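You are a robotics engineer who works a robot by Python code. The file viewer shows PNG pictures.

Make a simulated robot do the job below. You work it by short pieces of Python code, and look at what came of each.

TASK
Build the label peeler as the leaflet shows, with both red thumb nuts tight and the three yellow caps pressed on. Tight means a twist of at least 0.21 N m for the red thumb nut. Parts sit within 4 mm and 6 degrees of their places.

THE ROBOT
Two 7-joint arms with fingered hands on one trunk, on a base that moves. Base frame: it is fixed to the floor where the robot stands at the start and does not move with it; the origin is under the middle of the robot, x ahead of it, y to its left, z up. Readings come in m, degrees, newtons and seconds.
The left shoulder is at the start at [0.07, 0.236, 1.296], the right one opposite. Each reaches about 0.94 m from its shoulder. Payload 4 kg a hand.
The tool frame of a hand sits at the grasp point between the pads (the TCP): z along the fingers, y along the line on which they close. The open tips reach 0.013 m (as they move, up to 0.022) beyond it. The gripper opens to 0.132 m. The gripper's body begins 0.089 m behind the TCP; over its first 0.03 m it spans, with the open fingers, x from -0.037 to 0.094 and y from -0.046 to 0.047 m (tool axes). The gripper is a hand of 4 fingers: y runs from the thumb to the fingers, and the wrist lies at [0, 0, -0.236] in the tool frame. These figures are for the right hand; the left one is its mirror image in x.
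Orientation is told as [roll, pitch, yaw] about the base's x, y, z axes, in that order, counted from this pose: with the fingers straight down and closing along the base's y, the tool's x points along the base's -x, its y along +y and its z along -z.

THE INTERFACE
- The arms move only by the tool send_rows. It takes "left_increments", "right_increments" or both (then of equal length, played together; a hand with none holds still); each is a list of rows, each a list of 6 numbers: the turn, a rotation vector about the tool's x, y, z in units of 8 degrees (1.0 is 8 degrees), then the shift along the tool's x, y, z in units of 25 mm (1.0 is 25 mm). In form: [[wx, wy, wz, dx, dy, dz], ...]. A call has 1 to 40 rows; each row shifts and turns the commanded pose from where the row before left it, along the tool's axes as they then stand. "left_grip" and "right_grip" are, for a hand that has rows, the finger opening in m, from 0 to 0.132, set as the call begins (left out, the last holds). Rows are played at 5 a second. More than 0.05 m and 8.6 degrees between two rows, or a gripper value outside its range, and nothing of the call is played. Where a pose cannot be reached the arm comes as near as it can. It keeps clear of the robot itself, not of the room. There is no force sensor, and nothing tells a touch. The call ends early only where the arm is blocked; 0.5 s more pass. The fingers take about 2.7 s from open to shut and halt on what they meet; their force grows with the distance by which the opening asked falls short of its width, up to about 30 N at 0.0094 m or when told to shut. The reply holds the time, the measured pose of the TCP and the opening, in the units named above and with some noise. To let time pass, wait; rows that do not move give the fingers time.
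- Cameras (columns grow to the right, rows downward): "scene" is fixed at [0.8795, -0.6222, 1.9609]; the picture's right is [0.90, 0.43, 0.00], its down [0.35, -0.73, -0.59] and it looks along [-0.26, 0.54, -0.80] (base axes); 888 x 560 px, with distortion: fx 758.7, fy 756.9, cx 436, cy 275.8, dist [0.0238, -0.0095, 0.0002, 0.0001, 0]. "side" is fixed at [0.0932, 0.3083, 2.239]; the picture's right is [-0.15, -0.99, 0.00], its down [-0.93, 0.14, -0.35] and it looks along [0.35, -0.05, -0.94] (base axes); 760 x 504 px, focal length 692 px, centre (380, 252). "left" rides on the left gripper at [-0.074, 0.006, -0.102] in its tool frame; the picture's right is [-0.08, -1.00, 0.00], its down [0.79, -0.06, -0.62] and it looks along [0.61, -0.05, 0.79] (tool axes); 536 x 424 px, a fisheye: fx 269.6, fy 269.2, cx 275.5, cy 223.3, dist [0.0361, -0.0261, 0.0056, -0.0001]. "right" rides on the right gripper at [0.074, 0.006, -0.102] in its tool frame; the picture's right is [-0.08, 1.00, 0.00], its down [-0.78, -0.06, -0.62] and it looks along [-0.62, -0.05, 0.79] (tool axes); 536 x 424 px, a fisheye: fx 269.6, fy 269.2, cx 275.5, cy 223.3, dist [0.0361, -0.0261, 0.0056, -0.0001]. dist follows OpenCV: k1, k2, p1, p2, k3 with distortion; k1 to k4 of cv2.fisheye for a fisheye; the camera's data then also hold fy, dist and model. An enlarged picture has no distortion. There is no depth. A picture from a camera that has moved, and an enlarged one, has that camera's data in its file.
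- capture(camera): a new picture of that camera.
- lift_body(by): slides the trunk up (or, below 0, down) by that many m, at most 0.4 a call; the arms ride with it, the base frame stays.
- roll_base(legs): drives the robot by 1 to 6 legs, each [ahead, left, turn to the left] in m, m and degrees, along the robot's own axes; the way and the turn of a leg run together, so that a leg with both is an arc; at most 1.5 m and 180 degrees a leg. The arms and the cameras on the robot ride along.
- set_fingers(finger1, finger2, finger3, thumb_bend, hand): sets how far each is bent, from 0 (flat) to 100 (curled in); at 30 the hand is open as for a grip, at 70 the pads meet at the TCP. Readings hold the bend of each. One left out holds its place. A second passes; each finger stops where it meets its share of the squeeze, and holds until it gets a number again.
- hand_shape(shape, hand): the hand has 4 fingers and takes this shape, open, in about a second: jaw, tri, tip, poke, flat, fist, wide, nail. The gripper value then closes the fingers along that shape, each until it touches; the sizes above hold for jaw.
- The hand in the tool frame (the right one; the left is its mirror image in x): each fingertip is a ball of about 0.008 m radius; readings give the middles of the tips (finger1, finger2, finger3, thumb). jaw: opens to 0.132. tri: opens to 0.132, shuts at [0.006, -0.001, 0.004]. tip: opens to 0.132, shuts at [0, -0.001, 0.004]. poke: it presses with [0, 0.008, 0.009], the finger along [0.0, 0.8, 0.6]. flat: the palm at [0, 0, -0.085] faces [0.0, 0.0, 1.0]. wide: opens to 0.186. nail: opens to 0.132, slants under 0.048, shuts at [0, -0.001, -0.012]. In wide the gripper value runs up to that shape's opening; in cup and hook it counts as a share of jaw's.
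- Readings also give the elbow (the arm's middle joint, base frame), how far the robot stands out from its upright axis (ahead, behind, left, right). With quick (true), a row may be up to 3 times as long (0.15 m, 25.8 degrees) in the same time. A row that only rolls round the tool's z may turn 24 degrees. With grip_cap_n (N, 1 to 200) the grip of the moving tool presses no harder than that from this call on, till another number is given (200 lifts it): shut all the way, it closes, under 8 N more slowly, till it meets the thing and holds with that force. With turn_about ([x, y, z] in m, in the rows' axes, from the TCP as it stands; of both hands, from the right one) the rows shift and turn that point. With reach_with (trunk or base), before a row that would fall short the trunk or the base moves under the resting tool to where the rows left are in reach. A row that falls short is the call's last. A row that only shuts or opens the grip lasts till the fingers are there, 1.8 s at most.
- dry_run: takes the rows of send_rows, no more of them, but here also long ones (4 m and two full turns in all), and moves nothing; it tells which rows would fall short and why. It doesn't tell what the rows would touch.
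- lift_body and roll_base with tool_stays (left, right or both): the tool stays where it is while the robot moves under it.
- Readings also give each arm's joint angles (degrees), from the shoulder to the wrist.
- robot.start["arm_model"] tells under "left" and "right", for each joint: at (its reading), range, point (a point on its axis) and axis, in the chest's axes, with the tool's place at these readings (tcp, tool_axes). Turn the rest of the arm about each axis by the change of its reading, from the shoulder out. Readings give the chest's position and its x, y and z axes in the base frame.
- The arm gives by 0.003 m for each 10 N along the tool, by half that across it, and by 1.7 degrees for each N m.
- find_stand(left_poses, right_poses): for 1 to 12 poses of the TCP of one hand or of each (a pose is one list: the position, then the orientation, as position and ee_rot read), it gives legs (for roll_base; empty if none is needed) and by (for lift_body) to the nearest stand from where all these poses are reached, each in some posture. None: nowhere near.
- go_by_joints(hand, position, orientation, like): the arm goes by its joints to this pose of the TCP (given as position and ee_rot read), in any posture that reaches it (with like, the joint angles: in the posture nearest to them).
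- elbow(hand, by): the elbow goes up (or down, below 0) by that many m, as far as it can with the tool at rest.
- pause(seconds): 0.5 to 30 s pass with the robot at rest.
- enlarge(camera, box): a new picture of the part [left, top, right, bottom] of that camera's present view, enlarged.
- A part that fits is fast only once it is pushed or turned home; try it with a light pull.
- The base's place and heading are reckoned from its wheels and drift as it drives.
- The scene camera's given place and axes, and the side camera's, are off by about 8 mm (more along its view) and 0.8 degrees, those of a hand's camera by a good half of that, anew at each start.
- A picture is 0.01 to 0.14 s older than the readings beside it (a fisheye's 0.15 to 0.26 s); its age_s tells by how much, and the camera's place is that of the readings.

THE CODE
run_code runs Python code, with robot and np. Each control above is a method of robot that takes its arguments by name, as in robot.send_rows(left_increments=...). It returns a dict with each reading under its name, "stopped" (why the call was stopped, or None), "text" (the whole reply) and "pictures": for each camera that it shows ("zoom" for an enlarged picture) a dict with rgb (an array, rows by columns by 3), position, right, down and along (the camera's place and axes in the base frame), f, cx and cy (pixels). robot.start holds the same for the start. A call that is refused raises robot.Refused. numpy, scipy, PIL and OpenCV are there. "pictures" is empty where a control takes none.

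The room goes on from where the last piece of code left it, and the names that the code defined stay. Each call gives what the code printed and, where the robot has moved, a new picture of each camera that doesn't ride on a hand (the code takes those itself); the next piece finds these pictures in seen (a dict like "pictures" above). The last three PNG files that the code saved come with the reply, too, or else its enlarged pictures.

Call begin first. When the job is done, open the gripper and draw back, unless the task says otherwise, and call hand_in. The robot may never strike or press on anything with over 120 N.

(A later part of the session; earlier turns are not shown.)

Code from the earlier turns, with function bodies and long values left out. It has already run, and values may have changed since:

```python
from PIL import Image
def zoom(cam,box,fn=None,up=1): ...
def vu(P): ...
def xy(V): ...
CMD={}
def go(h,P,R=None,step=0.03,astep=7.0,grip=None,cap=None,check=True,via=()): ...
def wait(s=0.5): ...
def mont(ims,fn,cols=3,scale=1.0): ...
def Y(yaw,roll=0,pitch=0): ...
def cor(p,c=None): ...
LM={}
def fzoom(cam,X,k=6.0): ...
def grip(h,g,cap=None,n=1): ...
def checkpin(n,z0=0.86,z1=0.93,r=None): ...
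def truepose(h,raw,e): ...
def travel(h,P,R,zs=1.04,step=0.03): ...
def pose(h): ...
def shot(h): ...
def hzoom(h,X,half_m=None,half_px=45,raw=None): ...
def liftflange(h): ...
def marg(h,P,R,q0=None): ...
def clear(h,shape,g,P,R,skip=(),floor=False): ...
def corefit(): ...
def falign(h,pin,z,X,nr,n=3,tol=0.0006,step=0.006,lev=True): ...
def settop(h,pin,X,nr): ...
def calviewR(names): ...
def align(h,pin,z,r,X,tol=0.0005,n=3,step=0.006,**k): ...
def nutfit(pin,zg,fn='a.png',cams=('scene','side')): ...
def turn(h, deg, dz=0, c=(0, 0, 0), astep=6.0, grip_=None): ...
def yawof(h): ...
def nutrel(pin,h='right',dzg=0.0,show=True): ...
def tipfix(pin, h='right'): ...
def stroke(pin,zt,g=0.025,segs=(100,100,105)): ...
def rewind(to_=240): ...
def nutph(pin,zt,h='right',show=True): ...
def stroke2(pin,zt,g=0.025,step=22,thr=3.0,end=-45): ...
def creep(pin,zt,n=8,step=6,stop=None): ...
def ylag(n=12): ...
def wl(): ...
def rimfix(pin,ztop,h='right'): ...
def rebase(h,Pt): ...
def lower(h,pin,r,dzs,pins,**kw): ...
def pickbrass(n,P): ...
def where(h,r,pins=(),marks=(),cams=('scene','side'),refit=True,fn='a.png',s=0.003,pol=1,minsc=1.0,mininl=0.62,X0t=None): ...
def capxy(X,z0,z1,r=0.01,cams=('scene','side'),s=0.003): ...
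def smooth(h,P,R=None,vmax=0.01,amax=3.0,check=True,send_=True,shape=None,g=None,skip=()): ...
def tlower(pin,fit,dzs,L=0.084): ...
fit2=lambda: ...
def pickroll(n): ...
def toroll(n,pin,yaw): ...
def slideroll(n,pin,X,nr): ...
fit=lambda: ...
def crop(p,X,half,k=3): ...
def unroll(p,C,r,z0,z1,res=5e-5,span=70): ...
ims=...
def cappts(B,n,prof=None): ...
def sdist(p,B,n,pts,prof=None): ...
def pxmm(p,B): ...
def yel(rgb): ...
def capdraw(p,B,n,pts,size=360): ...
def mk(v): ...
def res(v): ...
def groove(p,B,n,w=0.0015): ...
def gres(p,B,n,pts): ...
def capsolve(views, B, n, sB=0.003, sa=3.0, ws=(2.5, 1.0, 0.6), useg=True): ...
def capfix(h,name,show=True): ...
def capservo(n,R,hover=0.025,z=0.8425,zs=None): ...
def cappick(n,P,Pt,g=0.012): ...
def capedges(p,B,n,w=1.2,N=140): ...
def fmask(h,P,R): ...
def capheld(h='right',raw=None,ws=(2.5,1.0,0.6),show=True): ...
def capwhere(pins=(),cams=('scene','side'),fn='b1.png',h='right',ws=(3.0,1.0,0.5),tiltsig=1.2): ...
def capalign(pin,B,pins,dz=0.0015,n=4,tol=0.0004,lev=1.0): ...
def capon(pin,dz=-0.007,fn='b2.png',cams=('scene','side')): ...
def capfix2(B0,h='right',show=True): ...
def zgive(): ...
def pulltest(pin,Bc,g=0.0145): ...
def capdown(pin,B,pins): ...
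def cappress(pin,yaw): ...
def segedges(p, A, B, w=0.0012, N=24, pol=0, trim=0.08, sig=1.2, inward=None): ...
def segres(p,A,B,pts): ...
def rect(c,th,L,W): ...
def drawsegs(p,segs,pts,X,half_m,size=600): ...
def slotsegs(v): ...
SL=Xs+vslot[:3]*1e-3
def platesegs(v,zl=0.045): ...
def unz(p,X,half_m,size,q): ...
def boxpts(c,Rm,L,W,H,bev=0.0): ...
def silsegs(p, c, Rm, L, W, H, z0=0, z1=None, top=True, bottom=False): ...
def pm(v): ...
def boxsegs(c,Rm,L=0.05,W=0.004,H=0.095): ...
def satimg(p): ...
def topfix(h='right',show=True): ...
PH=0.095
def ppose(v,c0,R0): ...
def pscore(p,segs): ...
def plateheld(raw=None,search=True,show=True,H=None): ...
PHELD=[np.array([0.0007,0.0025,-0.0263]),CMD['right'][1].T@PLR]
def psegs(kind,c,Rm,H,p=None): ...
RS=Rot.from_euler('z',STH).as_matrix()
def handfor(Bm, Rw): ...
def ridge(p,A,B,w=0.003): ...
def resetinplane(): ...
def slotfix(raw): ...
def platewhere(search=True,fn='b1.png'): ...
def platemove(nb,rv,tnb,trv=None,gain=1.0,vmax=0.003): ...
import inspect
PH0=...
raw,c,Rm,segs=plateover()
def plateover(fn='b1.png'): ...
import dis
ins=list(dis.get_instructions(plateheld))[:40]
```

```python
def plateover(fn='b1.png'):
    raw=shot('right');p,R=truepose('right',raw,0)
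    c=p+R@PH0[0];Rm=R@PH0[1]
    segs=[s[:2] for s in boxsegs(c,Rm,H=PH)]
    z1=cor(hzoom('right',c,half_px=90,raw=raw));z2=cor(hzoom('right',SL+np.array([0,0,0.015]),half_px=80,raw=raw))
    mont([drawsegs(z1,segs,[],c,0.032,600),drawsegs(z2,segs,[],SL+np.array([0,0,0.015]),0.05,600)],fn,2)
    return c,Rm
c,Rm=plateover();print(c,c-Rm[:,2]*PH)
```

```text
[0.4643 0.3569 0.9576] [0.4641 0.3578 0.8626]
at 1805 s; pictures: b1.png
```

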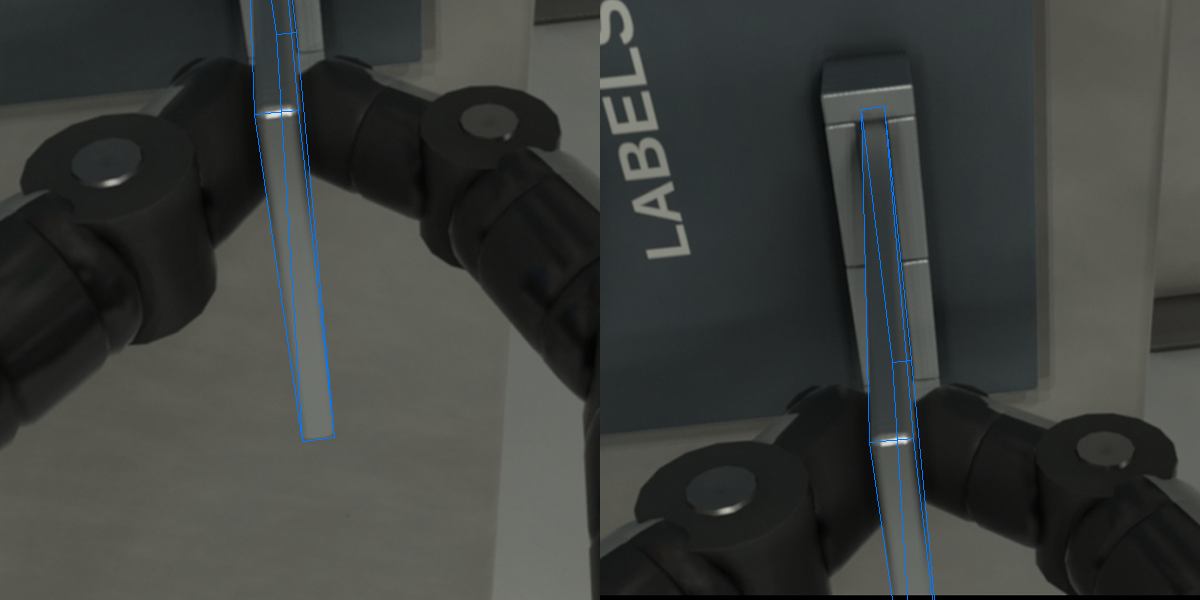

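```python
for i in range(2):
    p,R=CMD['right'];smooth('right',p+np.array([0,0,-0.004]),R,vmax=0.001,check=False);wait()
    print(zgive(),pose('right')[0]-CMD['right'][0],pose('right')[0])
    if zgive()>-0.0005: print('resistance');break
c,Rm=plateover();print(c,c-Rm[:,2]*PH)
```

```text
-0.004444365938590766 [ 0.001   0.0009 -0.0044] [0.4645 0.3577 0.928 ]
-0.0035443659385907544 [ 0.0005  0.0007 -0.0035] [0.464  0.3575 0.9249]
[0.4646 0.3575 0.9506] [0.4643 0.358  0.8556]
at 1809 s; pictures: scene, side, b1.png
```

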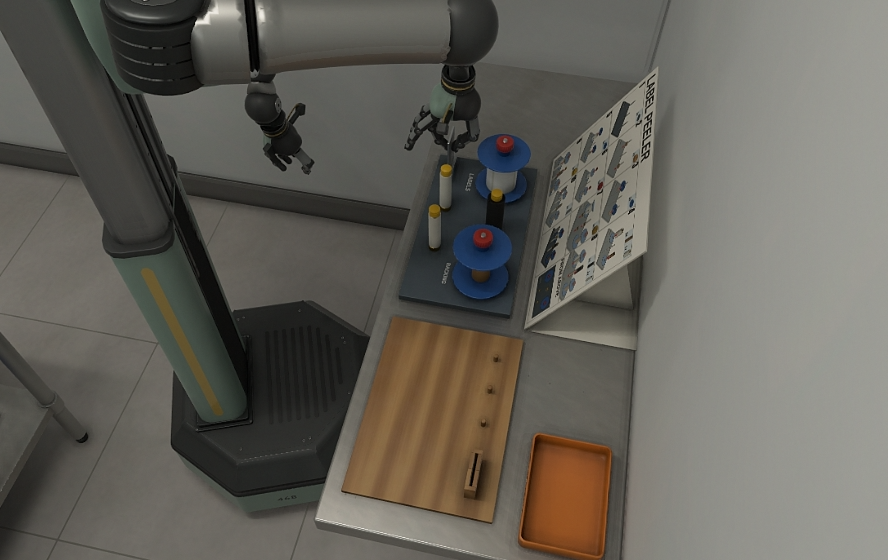

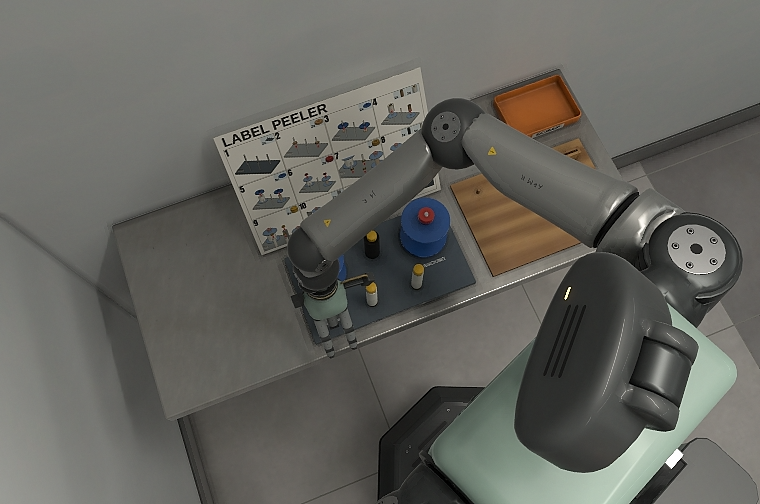

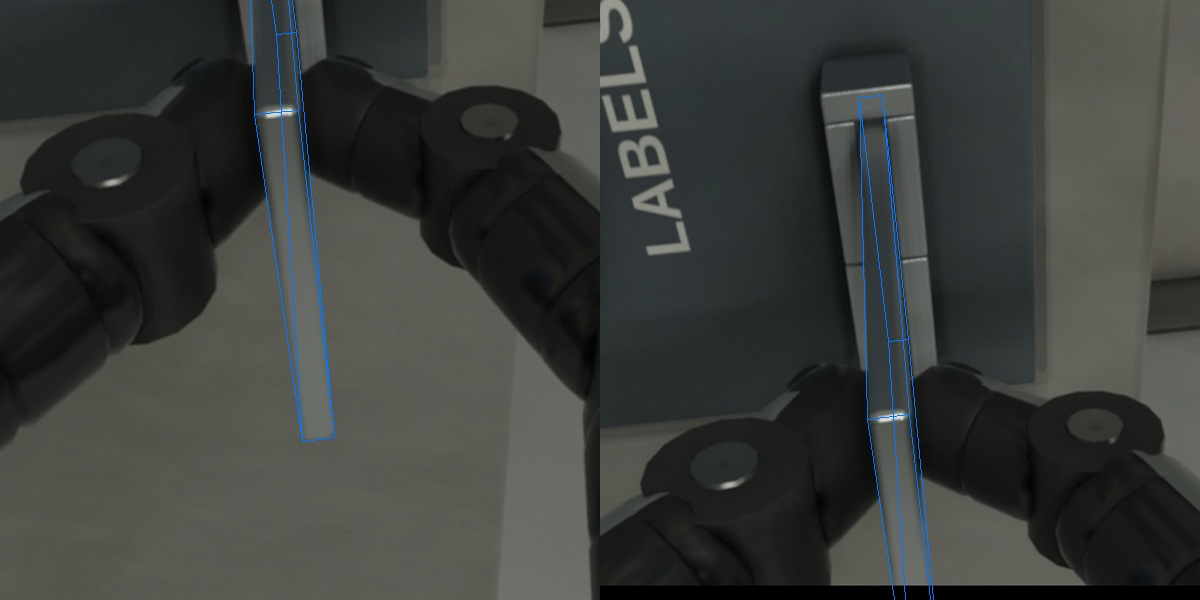

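```python
p,R=pose('right')
for dz in (0,-0.006,-0.009):
    try: print(dz,clear('right','tip',0.004,p+np.array([0,0,dz]),R,())[:3])
    except Exception as e: print(e)
for i in range(4):
    p,R=CMD['right'];smooth('right',p+np.array([0,0,-0.002]),R,vmax=0.001,check=False);wait()
    print(zgive(),pose('right')[0]-CMD['right'][0],pose('right')[0])
    if zgive()>-0.0012: print('resistance');break
c,Rm=plateover();print(c,c-Rm[:,2]*PH)
```

```text
0 [(18.9, 'topL'), (39.0, 'roll')]
-0.006 [(16.4, 'topL'), (35.9, 'roll')]
-0.009 [(15.0, 'topL'), (34.6, 'roll')]
-0.0030443659385908095 [ 0.0026 -0.0003 -0.003 ] [0.4661 0.3565 0.9234]
-0.0033443659385907765 [-0.0004  0.0004 -0.0033] [0.4631 0.3572 0.9211]
-0.0025443659385907536 [-0.0008  0.0007 -0.0025] [0.4627 0.3575 0.9199]
-0.0020443659385908086 [ 0.0002  0.0003 -0.002 ] [0.4637 0.3571 0.9184]
[0.4632 0.3571 0.9429] [0.4629 0.3577 0.8479]
at 1817 s; pictures: scene, side, b1.png
```

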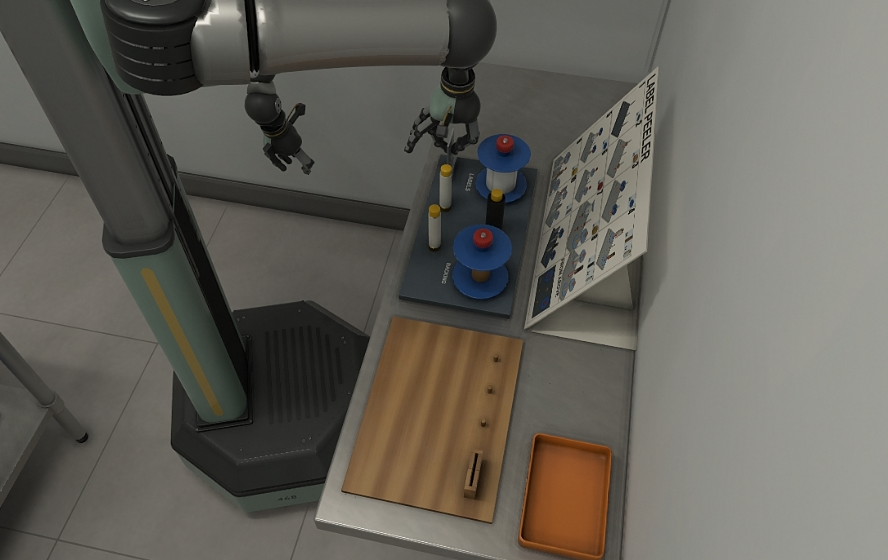

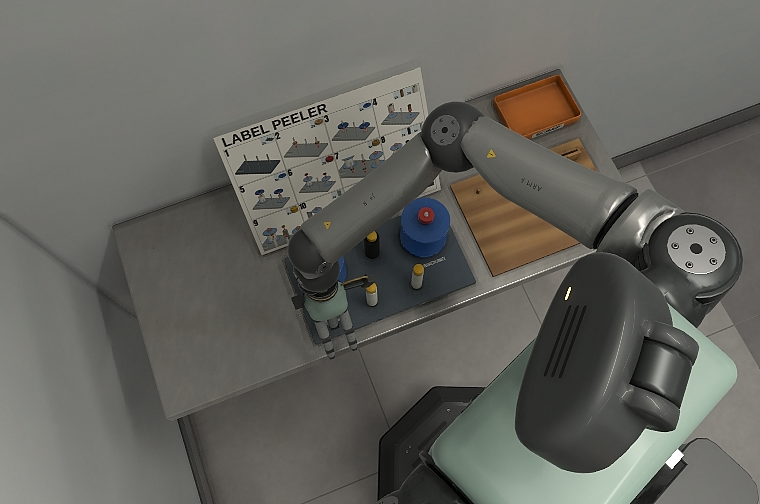

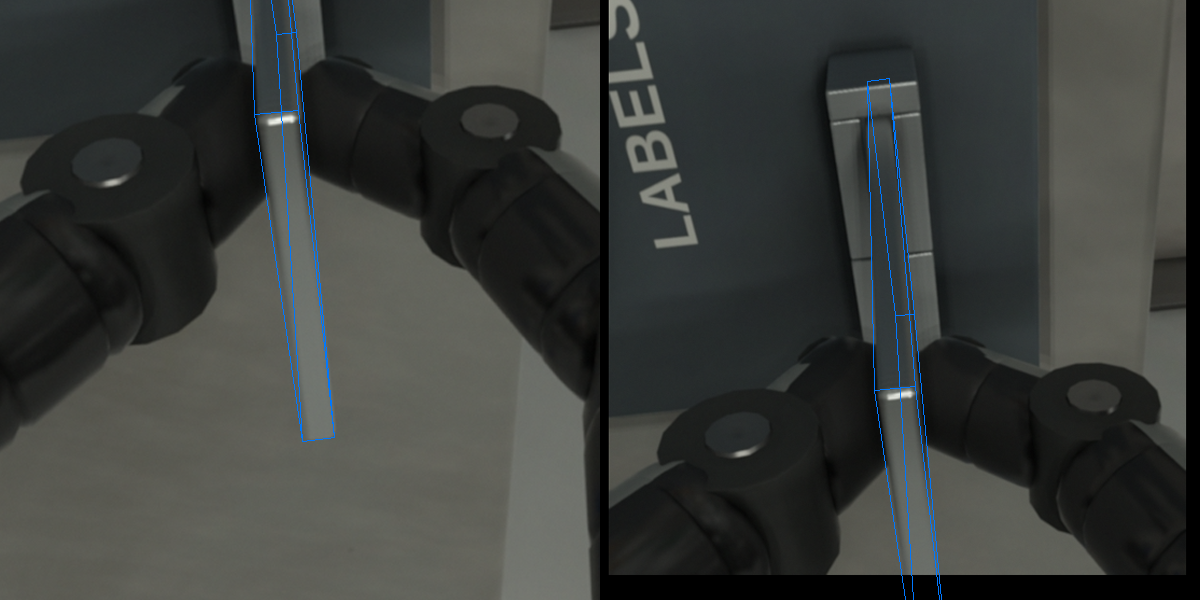

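```python
p,R=CMD['right'];smooth('right',p+np.array([0,0,-0.0025]),R,vmax=0.001,check=False);wait()
print(zgive(),pose('right')[0]-CMD['right'][0],pose('right')[0])
c,Rm=plateover();print(c,c-Rm[:,2]*PH)
```

```text
0.00015563406140917113 [0.0004 0.0003 0.0002] [0.4639 0.3571 0.9181]
[0.4635 0.3572 0.9426] [0.4631 0.3579 0.8476]
at 1819 s; pictures: scene, side, b1.png
```

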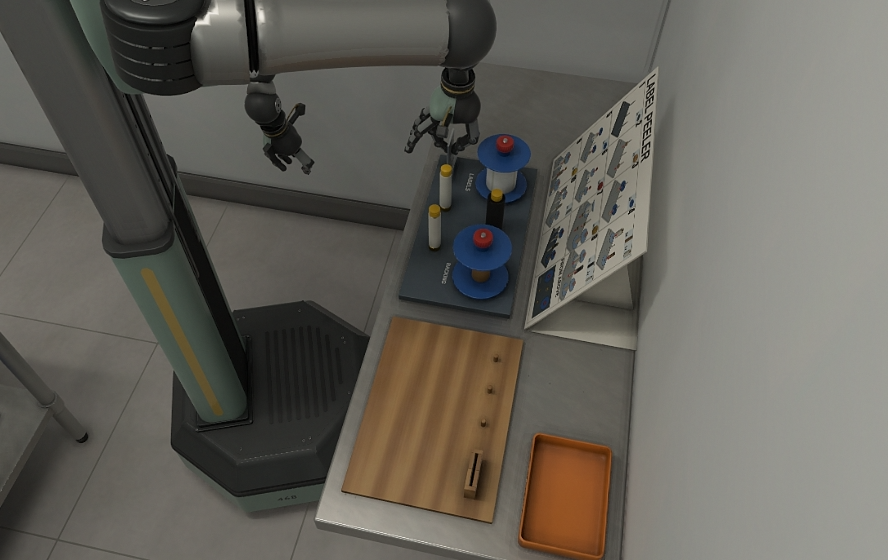

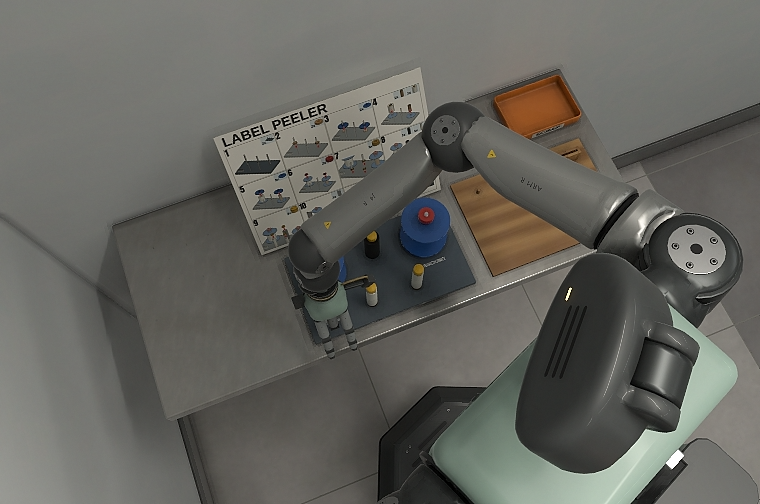

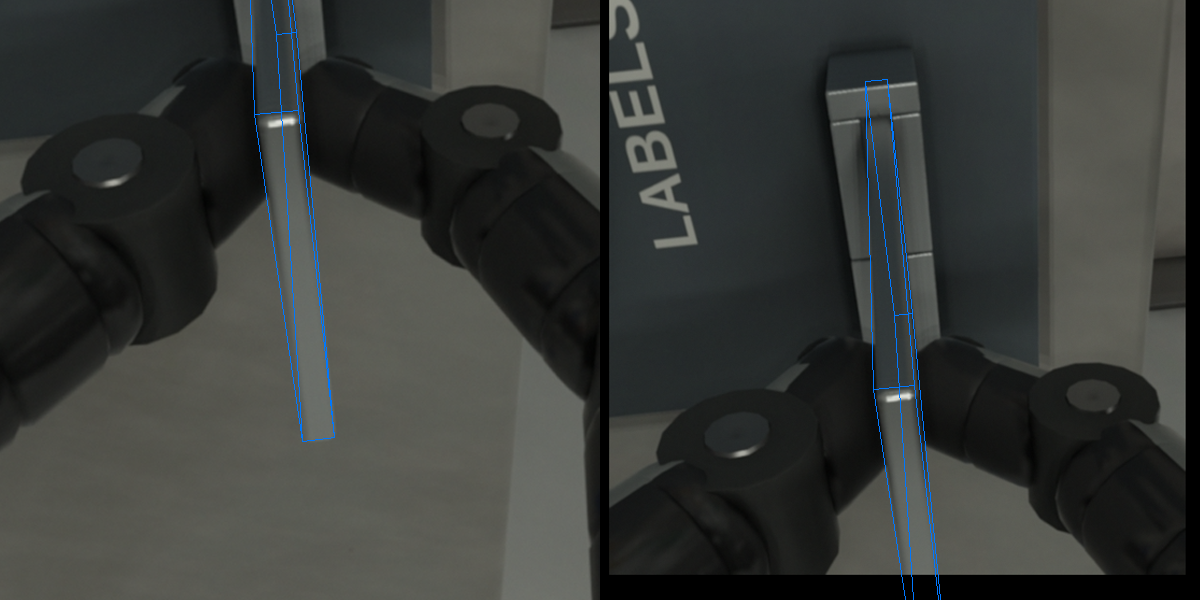

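```python
p,R=CMD['right'];smooth('right',p+np.array([0,0,0.003]),R,vmax=0.001,check=False);wait()
print(zgive(),pose('right')[0])
grip('right',0.02,n=4);wait()
print(pose('right')[0])
p,R=pose('right');print(clear('right','tip',0.02,p,R,())[:3])
c,Rm=plateover()
```

```text
-0.0025443659385908646 [0.4637 0.357  0.9184]
[0.4655 0.3567 0.9177]
[(7.0, 'topL'), (26.9, 'roll')]
at 1823 s; pictures: scene, side, b1.png
```

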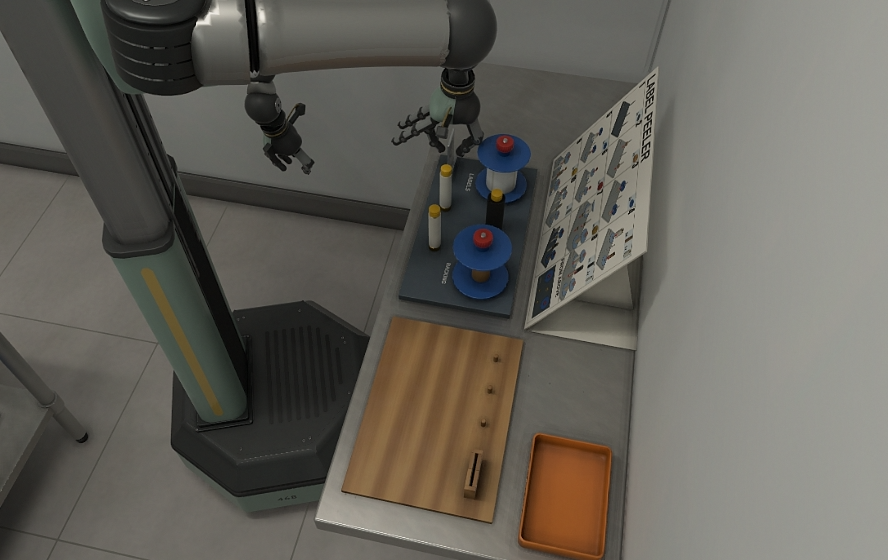

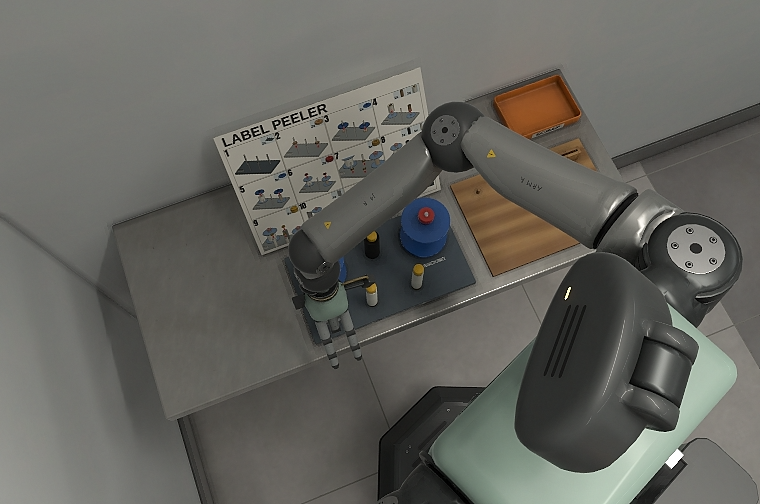

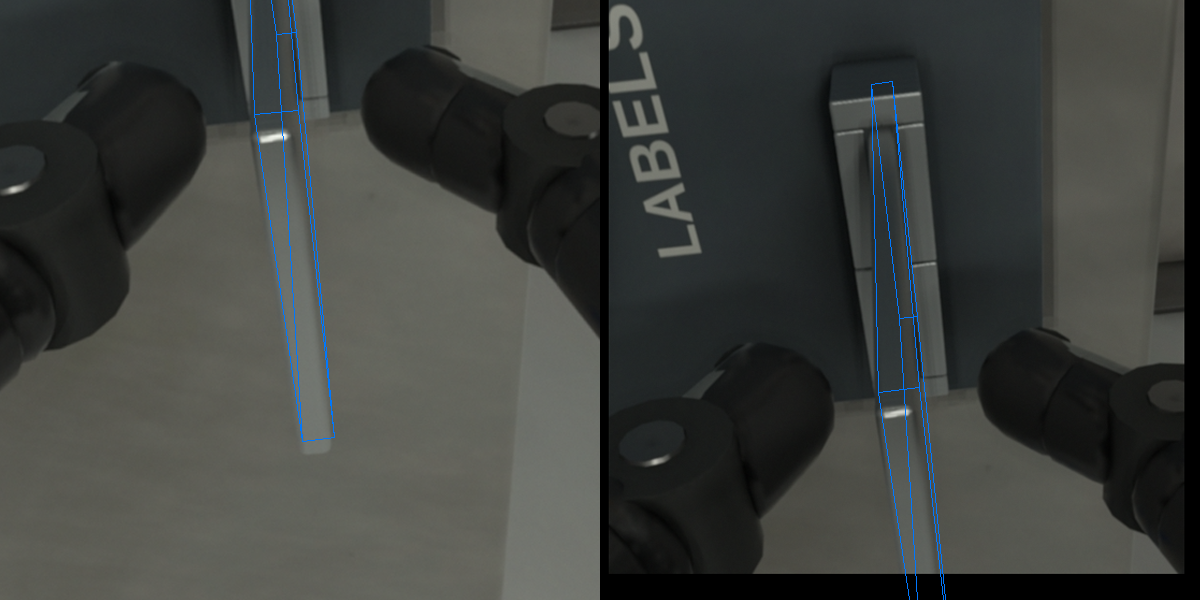

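```python
p,R=CMD['right']
smooth('right',p+np.array([0,0,0.05]),R,vmax=0.005,check=False,shape='tip',g=0.02);wait()
raw=shot('right')
B=SL.copy();B[2]=0.8495
segs=[s[:2] for s in boxsegs(B+np.array([0,0,PH]),RS,H=PH)]
z1=cor(hzoom('right',B+np.array([0,0,0.06]),half_px=110,raw=raw))
im1=drawsegs(z1,segs,[],B+np.array([0,0,0.06]),0.055,700)
p,R=CMD['right']
smooth('right',p+np.array([0,0,0.09]),R,vmax=0.012,check=False);wait()
raw=shot('right')
mont([im1,raw['rgb']],'b1.png',2)
print(pose('right')[0])
```

```text
min clearance (11.4, 'topL')
[0.4646 0.3565 1.0573]
at 1830 s; pictures: scene, side, b1.png
```

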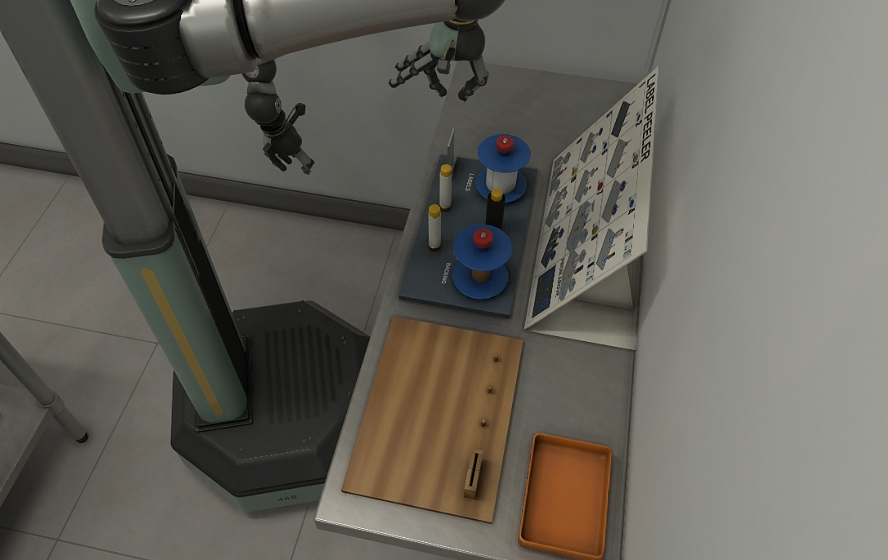

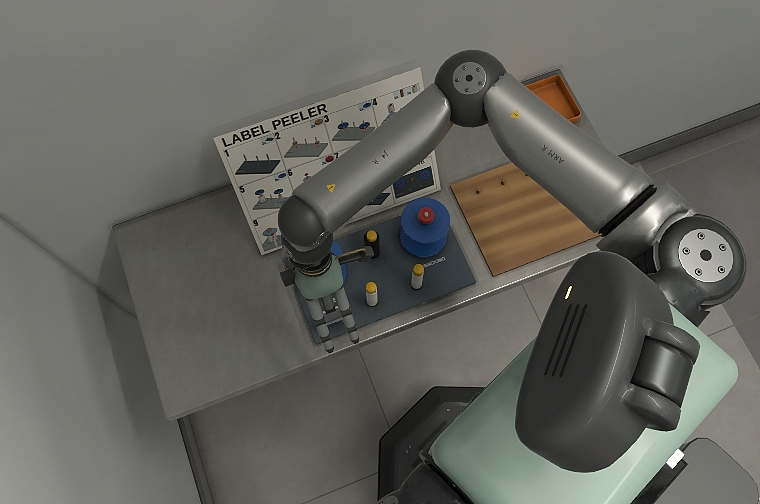

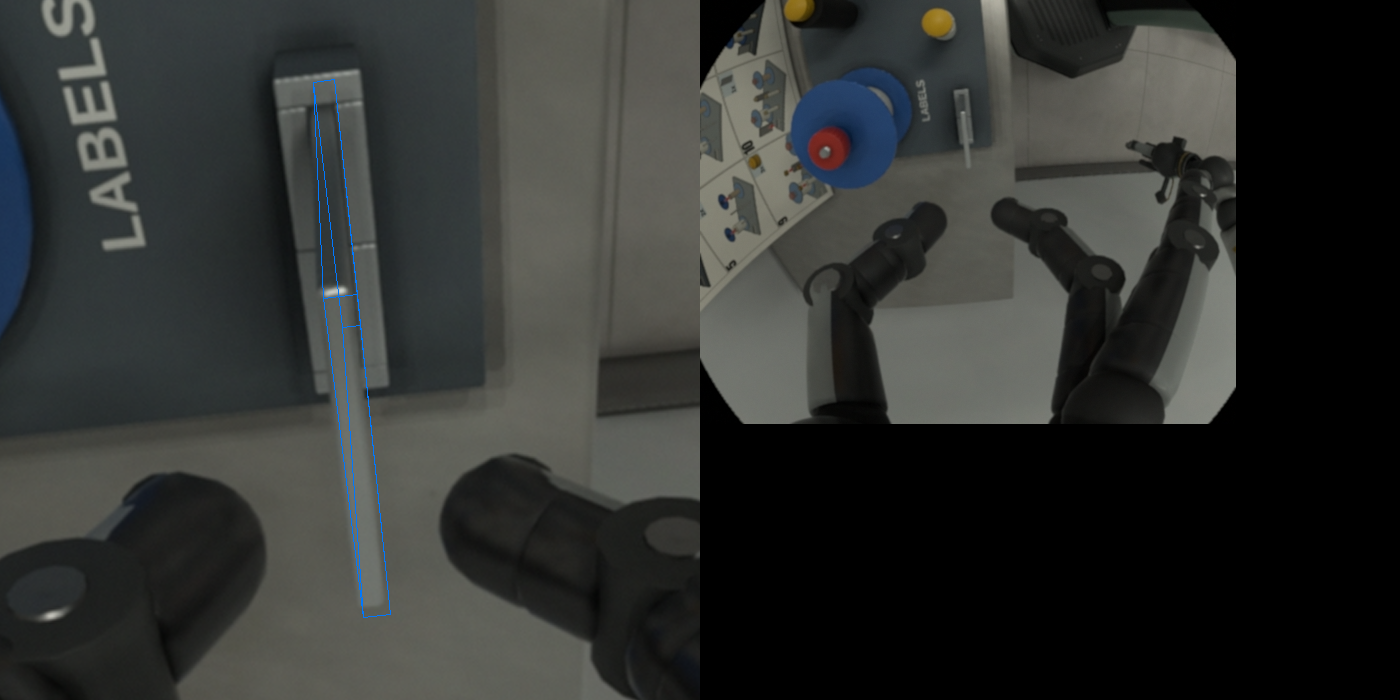

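```python
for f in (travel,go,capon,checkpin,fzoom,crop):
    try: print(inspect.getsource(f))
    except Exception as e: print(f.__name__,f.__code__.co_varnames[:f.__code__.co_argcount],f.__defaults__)
rebase('right') if rebase.__code__.co_argcount else rebase()
print(CMD['right'][0],vu(CMD['right'][0]))
```

```text
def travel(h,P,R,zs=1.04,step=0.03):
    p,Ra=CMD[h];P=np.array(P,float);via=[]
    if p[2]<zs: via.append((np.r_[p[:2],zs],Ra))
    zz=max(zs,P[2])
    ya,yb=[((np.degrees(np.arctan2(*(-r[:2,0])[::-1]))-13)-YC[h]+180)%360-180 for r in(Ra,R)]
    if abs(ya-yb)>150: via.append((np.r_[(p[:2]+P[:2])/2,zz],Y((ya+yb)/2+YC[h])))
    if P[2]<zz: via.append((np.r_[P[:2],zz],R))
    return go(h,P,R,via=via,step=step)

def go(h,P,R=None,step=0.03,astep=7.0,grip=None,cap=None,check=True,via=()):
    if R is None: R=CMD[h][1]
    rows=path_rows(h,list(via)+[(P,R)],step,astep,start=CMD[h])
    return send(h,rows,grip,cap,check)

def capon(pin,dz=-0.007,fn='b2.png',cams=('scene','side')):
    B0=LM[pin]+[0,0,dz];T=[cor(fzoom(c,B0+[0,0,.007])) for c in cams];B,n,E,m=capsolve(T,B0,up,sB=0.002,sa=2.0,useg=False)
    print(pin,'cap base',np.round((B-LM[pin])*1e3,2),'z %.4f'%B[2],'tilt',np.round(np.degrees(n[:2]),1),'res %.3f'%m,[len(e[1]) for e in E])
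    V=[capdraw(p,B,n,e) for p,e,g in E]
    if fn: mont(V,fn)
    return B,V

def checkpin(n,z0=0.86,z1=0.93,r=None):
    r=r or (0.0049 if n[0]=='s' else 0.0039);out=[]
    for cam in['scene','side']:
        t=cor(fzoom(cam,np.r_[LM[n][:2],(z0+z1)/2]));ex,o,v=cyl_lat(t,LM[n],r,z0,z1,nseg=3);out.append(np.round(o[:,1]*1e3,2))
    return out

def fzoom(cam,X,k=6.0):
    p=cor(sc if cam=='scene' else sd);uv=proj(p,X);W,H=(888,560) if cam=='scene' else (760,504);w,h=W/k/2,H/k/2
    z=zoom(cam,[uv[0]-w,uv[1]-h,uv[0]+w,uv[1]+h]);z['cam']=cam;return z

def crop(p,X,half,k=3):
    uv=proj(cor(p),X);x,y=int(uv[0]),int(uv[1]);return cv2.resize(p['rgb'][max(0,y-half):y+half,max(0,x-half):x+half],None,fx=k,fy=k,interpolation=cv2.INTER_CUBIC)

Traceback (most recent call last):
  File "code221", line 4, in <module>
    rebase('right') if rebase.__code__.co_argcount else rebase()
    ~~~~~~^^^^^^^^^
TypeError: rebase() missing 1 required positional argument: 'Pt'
at 1830 s; pictures: none, as the robot has not moved
```

```python
p,R=CMD['right']
r=go('right',np.r_[p[:2],1.12],R,step=0.02);wait()
r=travel('right',xy((0.50,-0.40,1.12)),Y(90),zs=1.12,step=0.025);wait()
print(r.get('stopped') if isinstance(r,dict) else r,pose('right')[0])
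ims=[]
for cam in('scene','side'):
    z=fzoom(cam,np.array([0.54,0.25,0.90]),k=2.6);ims.append(z['rgb'])
from PIL import Image
Image.fromarray(ims[0]).save('f1.png');Image.fromarray(ims[1]).save('f2.png')
```

```text
Traceback (most recent call last):
  File "code222", line 3, in <module>
    r=travel('right',xy((0.50,-0.40,1.12)),Y(90),zs=1.12,step=0.025);wait()
  File "code35", line 10, in travel
    return go(h,P,R,via=via,step=step)
  File "code18", line 25, in go
    return send(h,rows,grip,cap,check)
  File "code18", line 12, in send
    if 'fall short' in for_t: raise RuntimeError(for_t[:400])
                              ^^^^^^^^^^^^^^^^^^^^^^^^^^^^^^^
RuntimeError: right hand would fall short: row 14, 15, 16, 17, 18, 21, 22, 23, 24, 25, 26 (row 14: joint 4, 5 at its end (1 is at the shoulder); short by 0.01 m and 0.0 degrees; another posture of the arm reaches the last pose; with reach_with the robot looks for a place from which the rows are in reach)
right fingertips at the last pose, as now bent (base frame): [[0.481, -0.324, 1.127], [0.559, -0.283, 1.109]
at 1832 s; pictures: scene, side
```

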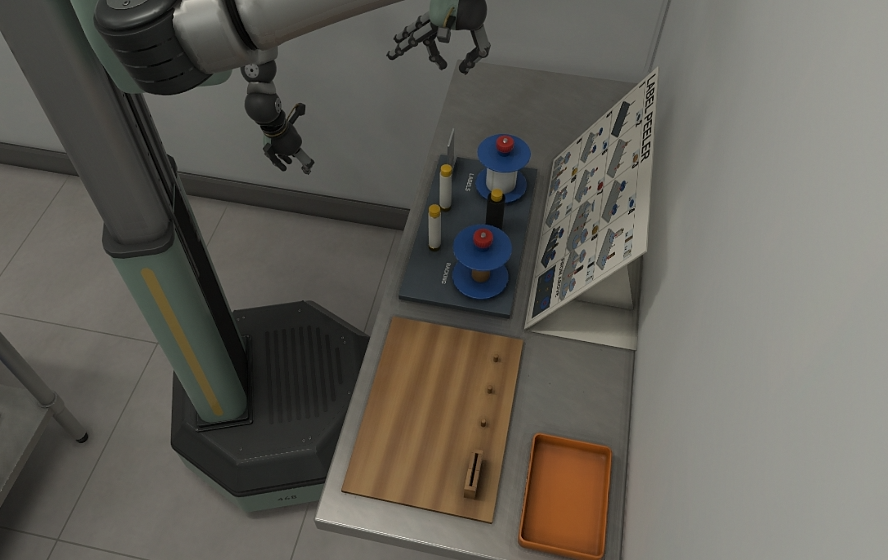

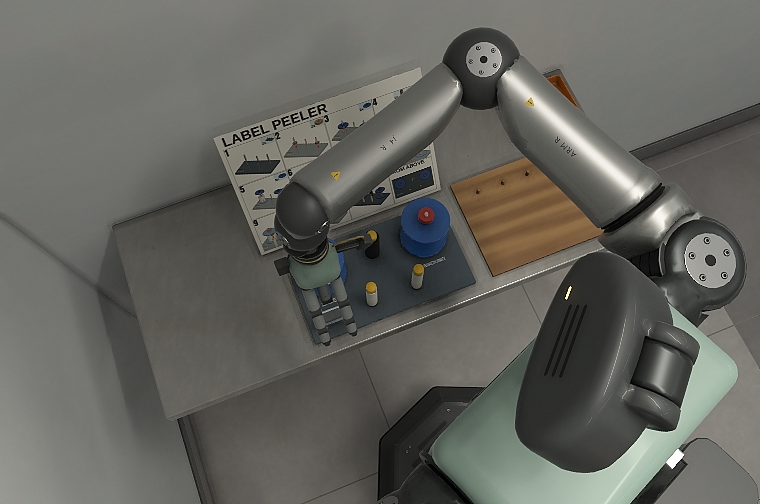

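```python
print(vu(CMD['right'][0]))
ok=False
for tgt in [(0.52,-0.16,1.12),(0.52,-0.10,1.12),(0.52,-0.04,1.12)]:
    try:
        r=go('right',xy(tgt),Y(90),step=0.02);wait();ok=True;print('went',tgt,r.get('stopped'));break
    except RuntimeError as e: print(tgt,str(e)[:200])
from PIL import Image
a=fzoom('scene',np.array([0.54,0.25,0.90]),k=2.6);Image.fromarray(a['rgb']).save('f1.png')
a=fzoom('side',np.array([0.54,0.25,0.90]),k=3.0);Image.fromarray(a['rgb']).save('f2.png')
a=zoom('side',[210,60,450,260]);Image.fromarray(a['rgb']).save('f3.png')
```

```text
[0.5319 0.2434 1.12  ]
(0.52, -0.16, 1.12) right hand would fall short: row 19, 20, 21 (row 19: joint 4, 5 at its end (1 is at the shoulder); short by 0.01 m and 0.0 degrees; the last pose is in reach with the trunk moved by -0.2 m; with reach
went (0.52, -0.1, 1.12) None
at 1836 s; pictures: scene, side, f1.png, f2.png, f3.png
```

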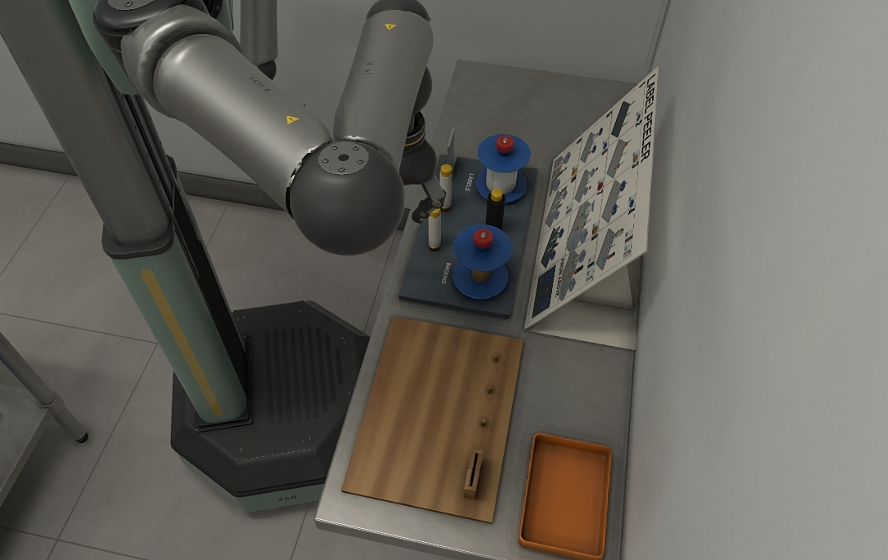

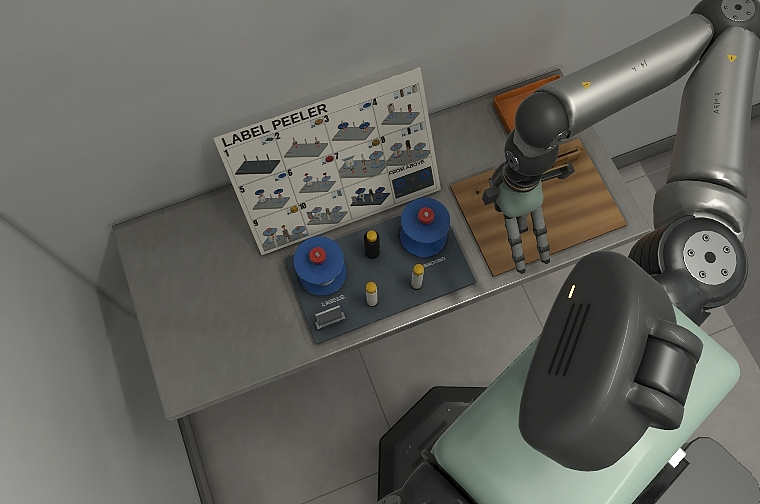

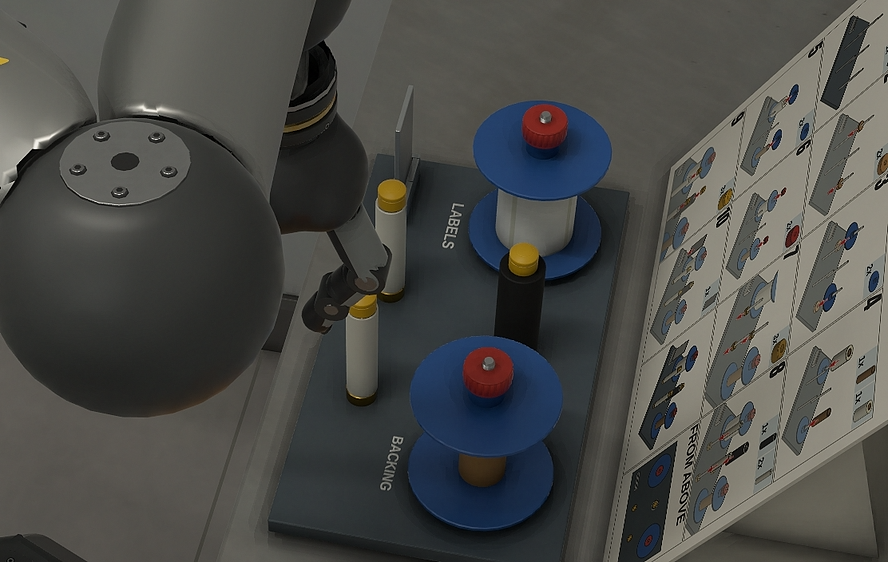

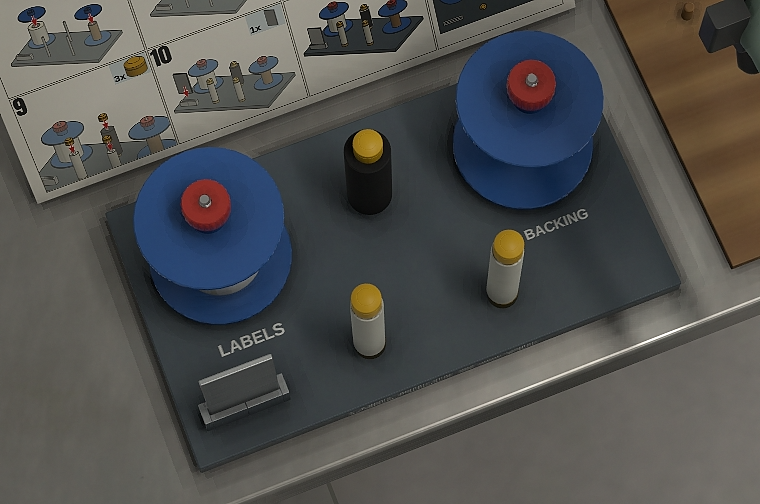

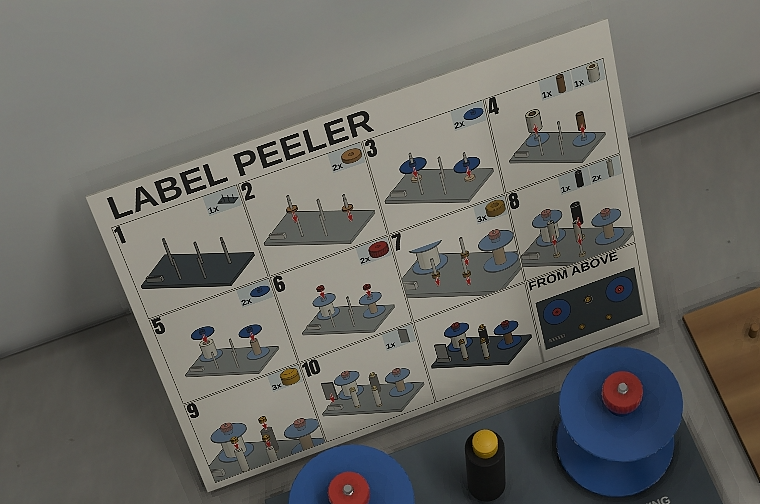

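```python
for pin in('pM','pL'):
    capon(pin,dz=-0.0085,fn=None)
capon('pR',dz=-0.0085,fn=None,cams=('side',)) if False else None
B=SL.copy();B[2]=0.8495
segs=[s[:2] for s in boxsegs(B+np.array([0,0,PH]),RS,H=PH)]
ims=[]
for cam in('scene','side'):
    z=cor(fzoom(cam,B+np.array([0,0,0.05])));ims.append(drawsegs(z,segs,[],B+np.array([0,0,0.05]),0.06,600))
mont(ims,'f1.png',2)
a=zoom('side',[320,150,446,234]);Image.fromarray(a['rgb']).save('f2.png')
ims=[crop(fzoom('scene',LM[s]-[0,0,0.04]),LM[s]-[0,0,0.05],260,1.2) for s in('sL','sB')]
mont(ims,'f3.png',2)
```

```text
pM cap base [-0.07 -0.05 -8.67] z 0.9440 tilt [-0.5 -0. ] res 0.010 [140, 140]
pL cap base [-0.04  0.12 -8.4 ] z 0.9438 tilt [-0.2 -0.3] res 0.043 [140, 140]
at 1836 s; pictures: f1.png, f2.png, f3.png
```

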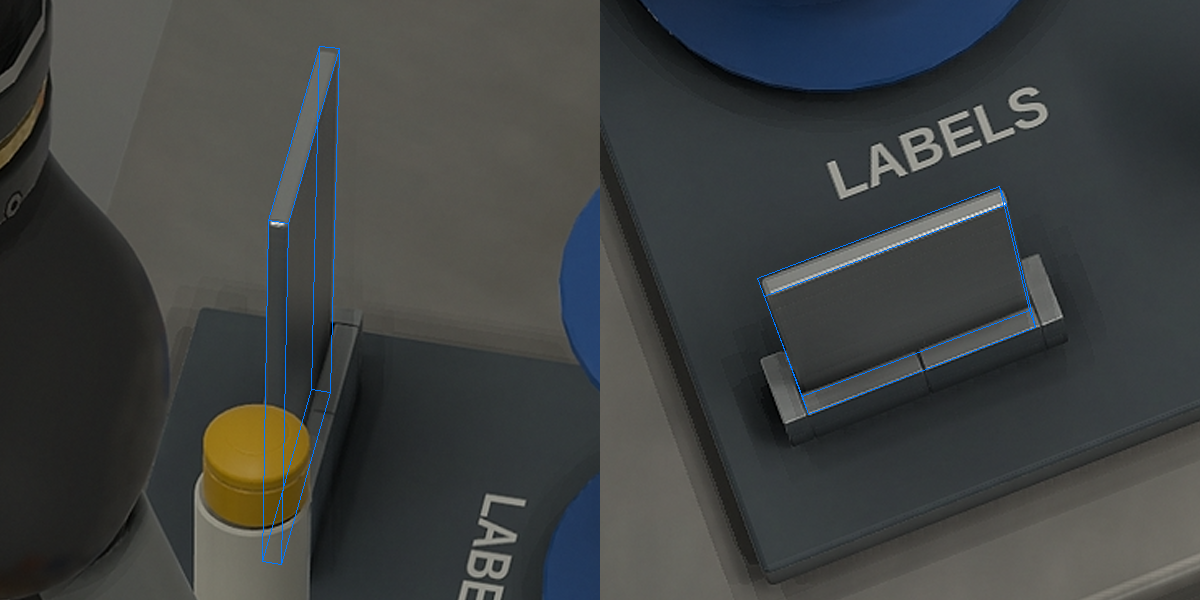

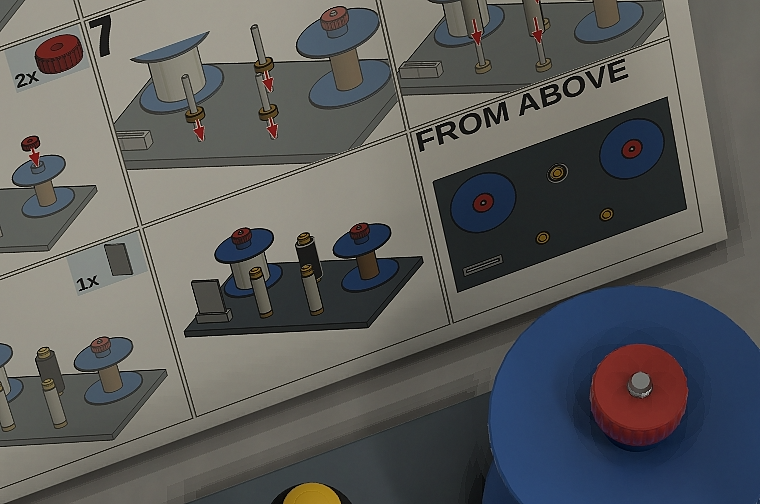

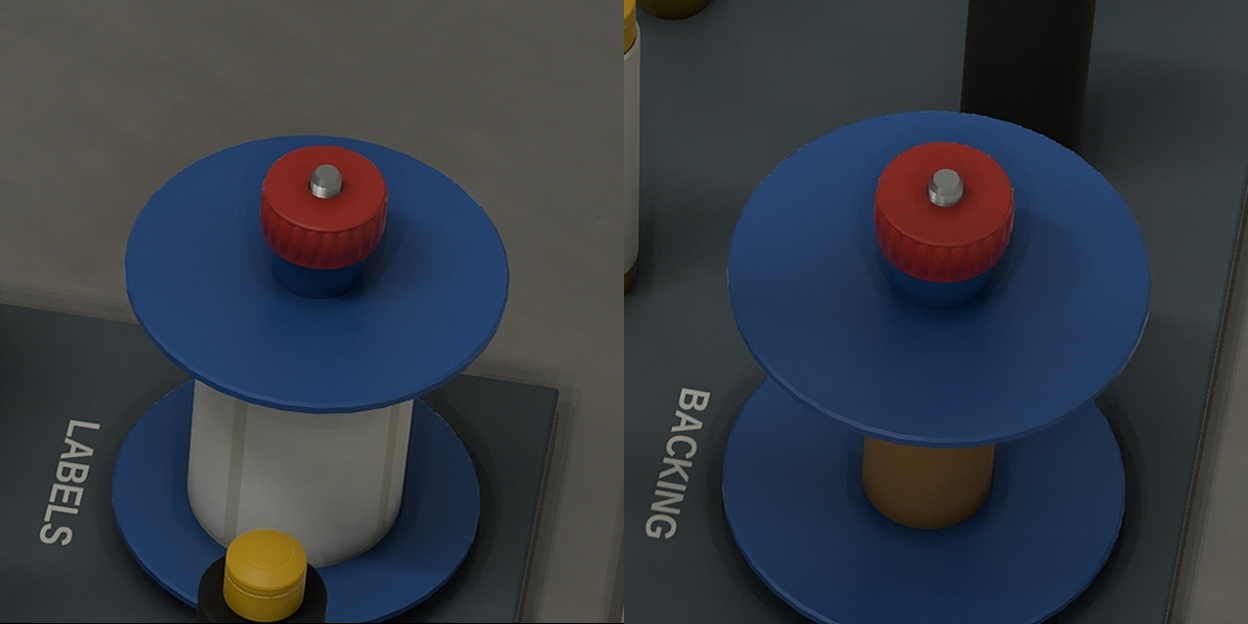

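```python
grip('right',0.10,n=3);wait()
for tgt,yaw in [((0.52,-0.13,1.16),90),((0.52,-0.10,1.16),90),((0.54,-0.12,1.14),90)]:
    try:
        r=go('right',xy(tgt),Y(yaw),step=0.015);wait();print('went',tgt,r.get('stopped'));break
    except RuntimeError as e: print(tgt,str(e)[:200])
r=robot.pause(seconds=3)
print(r['text'][:900])
for pin in('pM','pL','pR'):
    try: capon(pin,dz=-0.0085,fn='f1.png' if pin=='pR' else None)
    except Exception as e: print(pin,e)
a=fzoom('scene',np.array([0.54,0.25,0.90]),k=2.6);Image.fromarray(a['rgb']).save('f2.png')
```

```text
(0.52, -0.13, 1.16) right hand would fall short: row 1, 2, 4 (row 1: joint 4, 5 at its end (1 is at the shoulder); short by 0.013 m and 0.0 degrees; the last pose is in reach with the trunk moved by -0.15 m; with reach_w
(0.52, -0.1, 1.16) right hand would fall short: row 1, 3 (row 1: joint 4, 5 at its end (1 is at the shoulder); short by 0.014 m and 0.0 degrees; the last pose is in reach with the trunk moved by -0.15 m; with reach_with
went (0.54, -0.12, 1.14) None
t: 1844.2
left_position: [0.0266, 0.4362, 0.6213]
left_ee_rot: [-0.3, -14.5, 79.4]
left_finger_gap: 0.0404
left_shape: jaw
left_bend: [58.0, 58.0, 58.0, 58.0]
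left_fingertips: [[-0.0226, 0.0283, 0.0052], [-0.0004, 0.0282, 0.0046], [0.023, 0.0277, 0.0049], [0.0004, -0.0296, 0.0033]]
left_joint angles: [21.5, 43.0, -123.3, 75.7, 10.4, -41.7, -116.4]
left_elbow: [-0.0142, 0.5181, 1.1789]
right_position: [0.5537, 0.0022, 1.1355]
right_ee_rot: [0.6, -0.3, 102.7]
right_finger_gap: 0.1001
right_shape: tip
right_bend: [1.0, 40.0, 1.0, 40.0]
right_fingertips: [[0.0224, 0.103, -0.0116], [-0.0001, 0.0581, 0.0059], [-0.0227, 0.1017, -0.0118], [0.0004, -0.0605, 0.0043]]
right_joint angles: [107.0, 68.4, -106.8, 142.4, -84.2, 3.6, 4.3]
right_elbow: [0.5996, -0.2771, 1.4754]
trunk travel left (down, up): [-0.918, 0.022]
robot x, y, heading: [0.1122, 0.0538, 33.4]
stands out: [0.416, 0.288, 0.534, 0.616
pM cap base [-0.07 -0.05 -8.68] z 0.9440 tilt [-0.6 -0. ] res 0.015 [140, 140]
pL cap base [-0.04  0.08 -8.38] z 0.9438 tilt [-0.4 -0.4] res 0.044 [59, 140]
pR cap base [-0.09  0.07 -8.62] z 0.9438 tilt [-0.1 -0.4] res 0.040 [140, 140]
at 1844 s; pictures: scene, side, f1.png, f2.png
```

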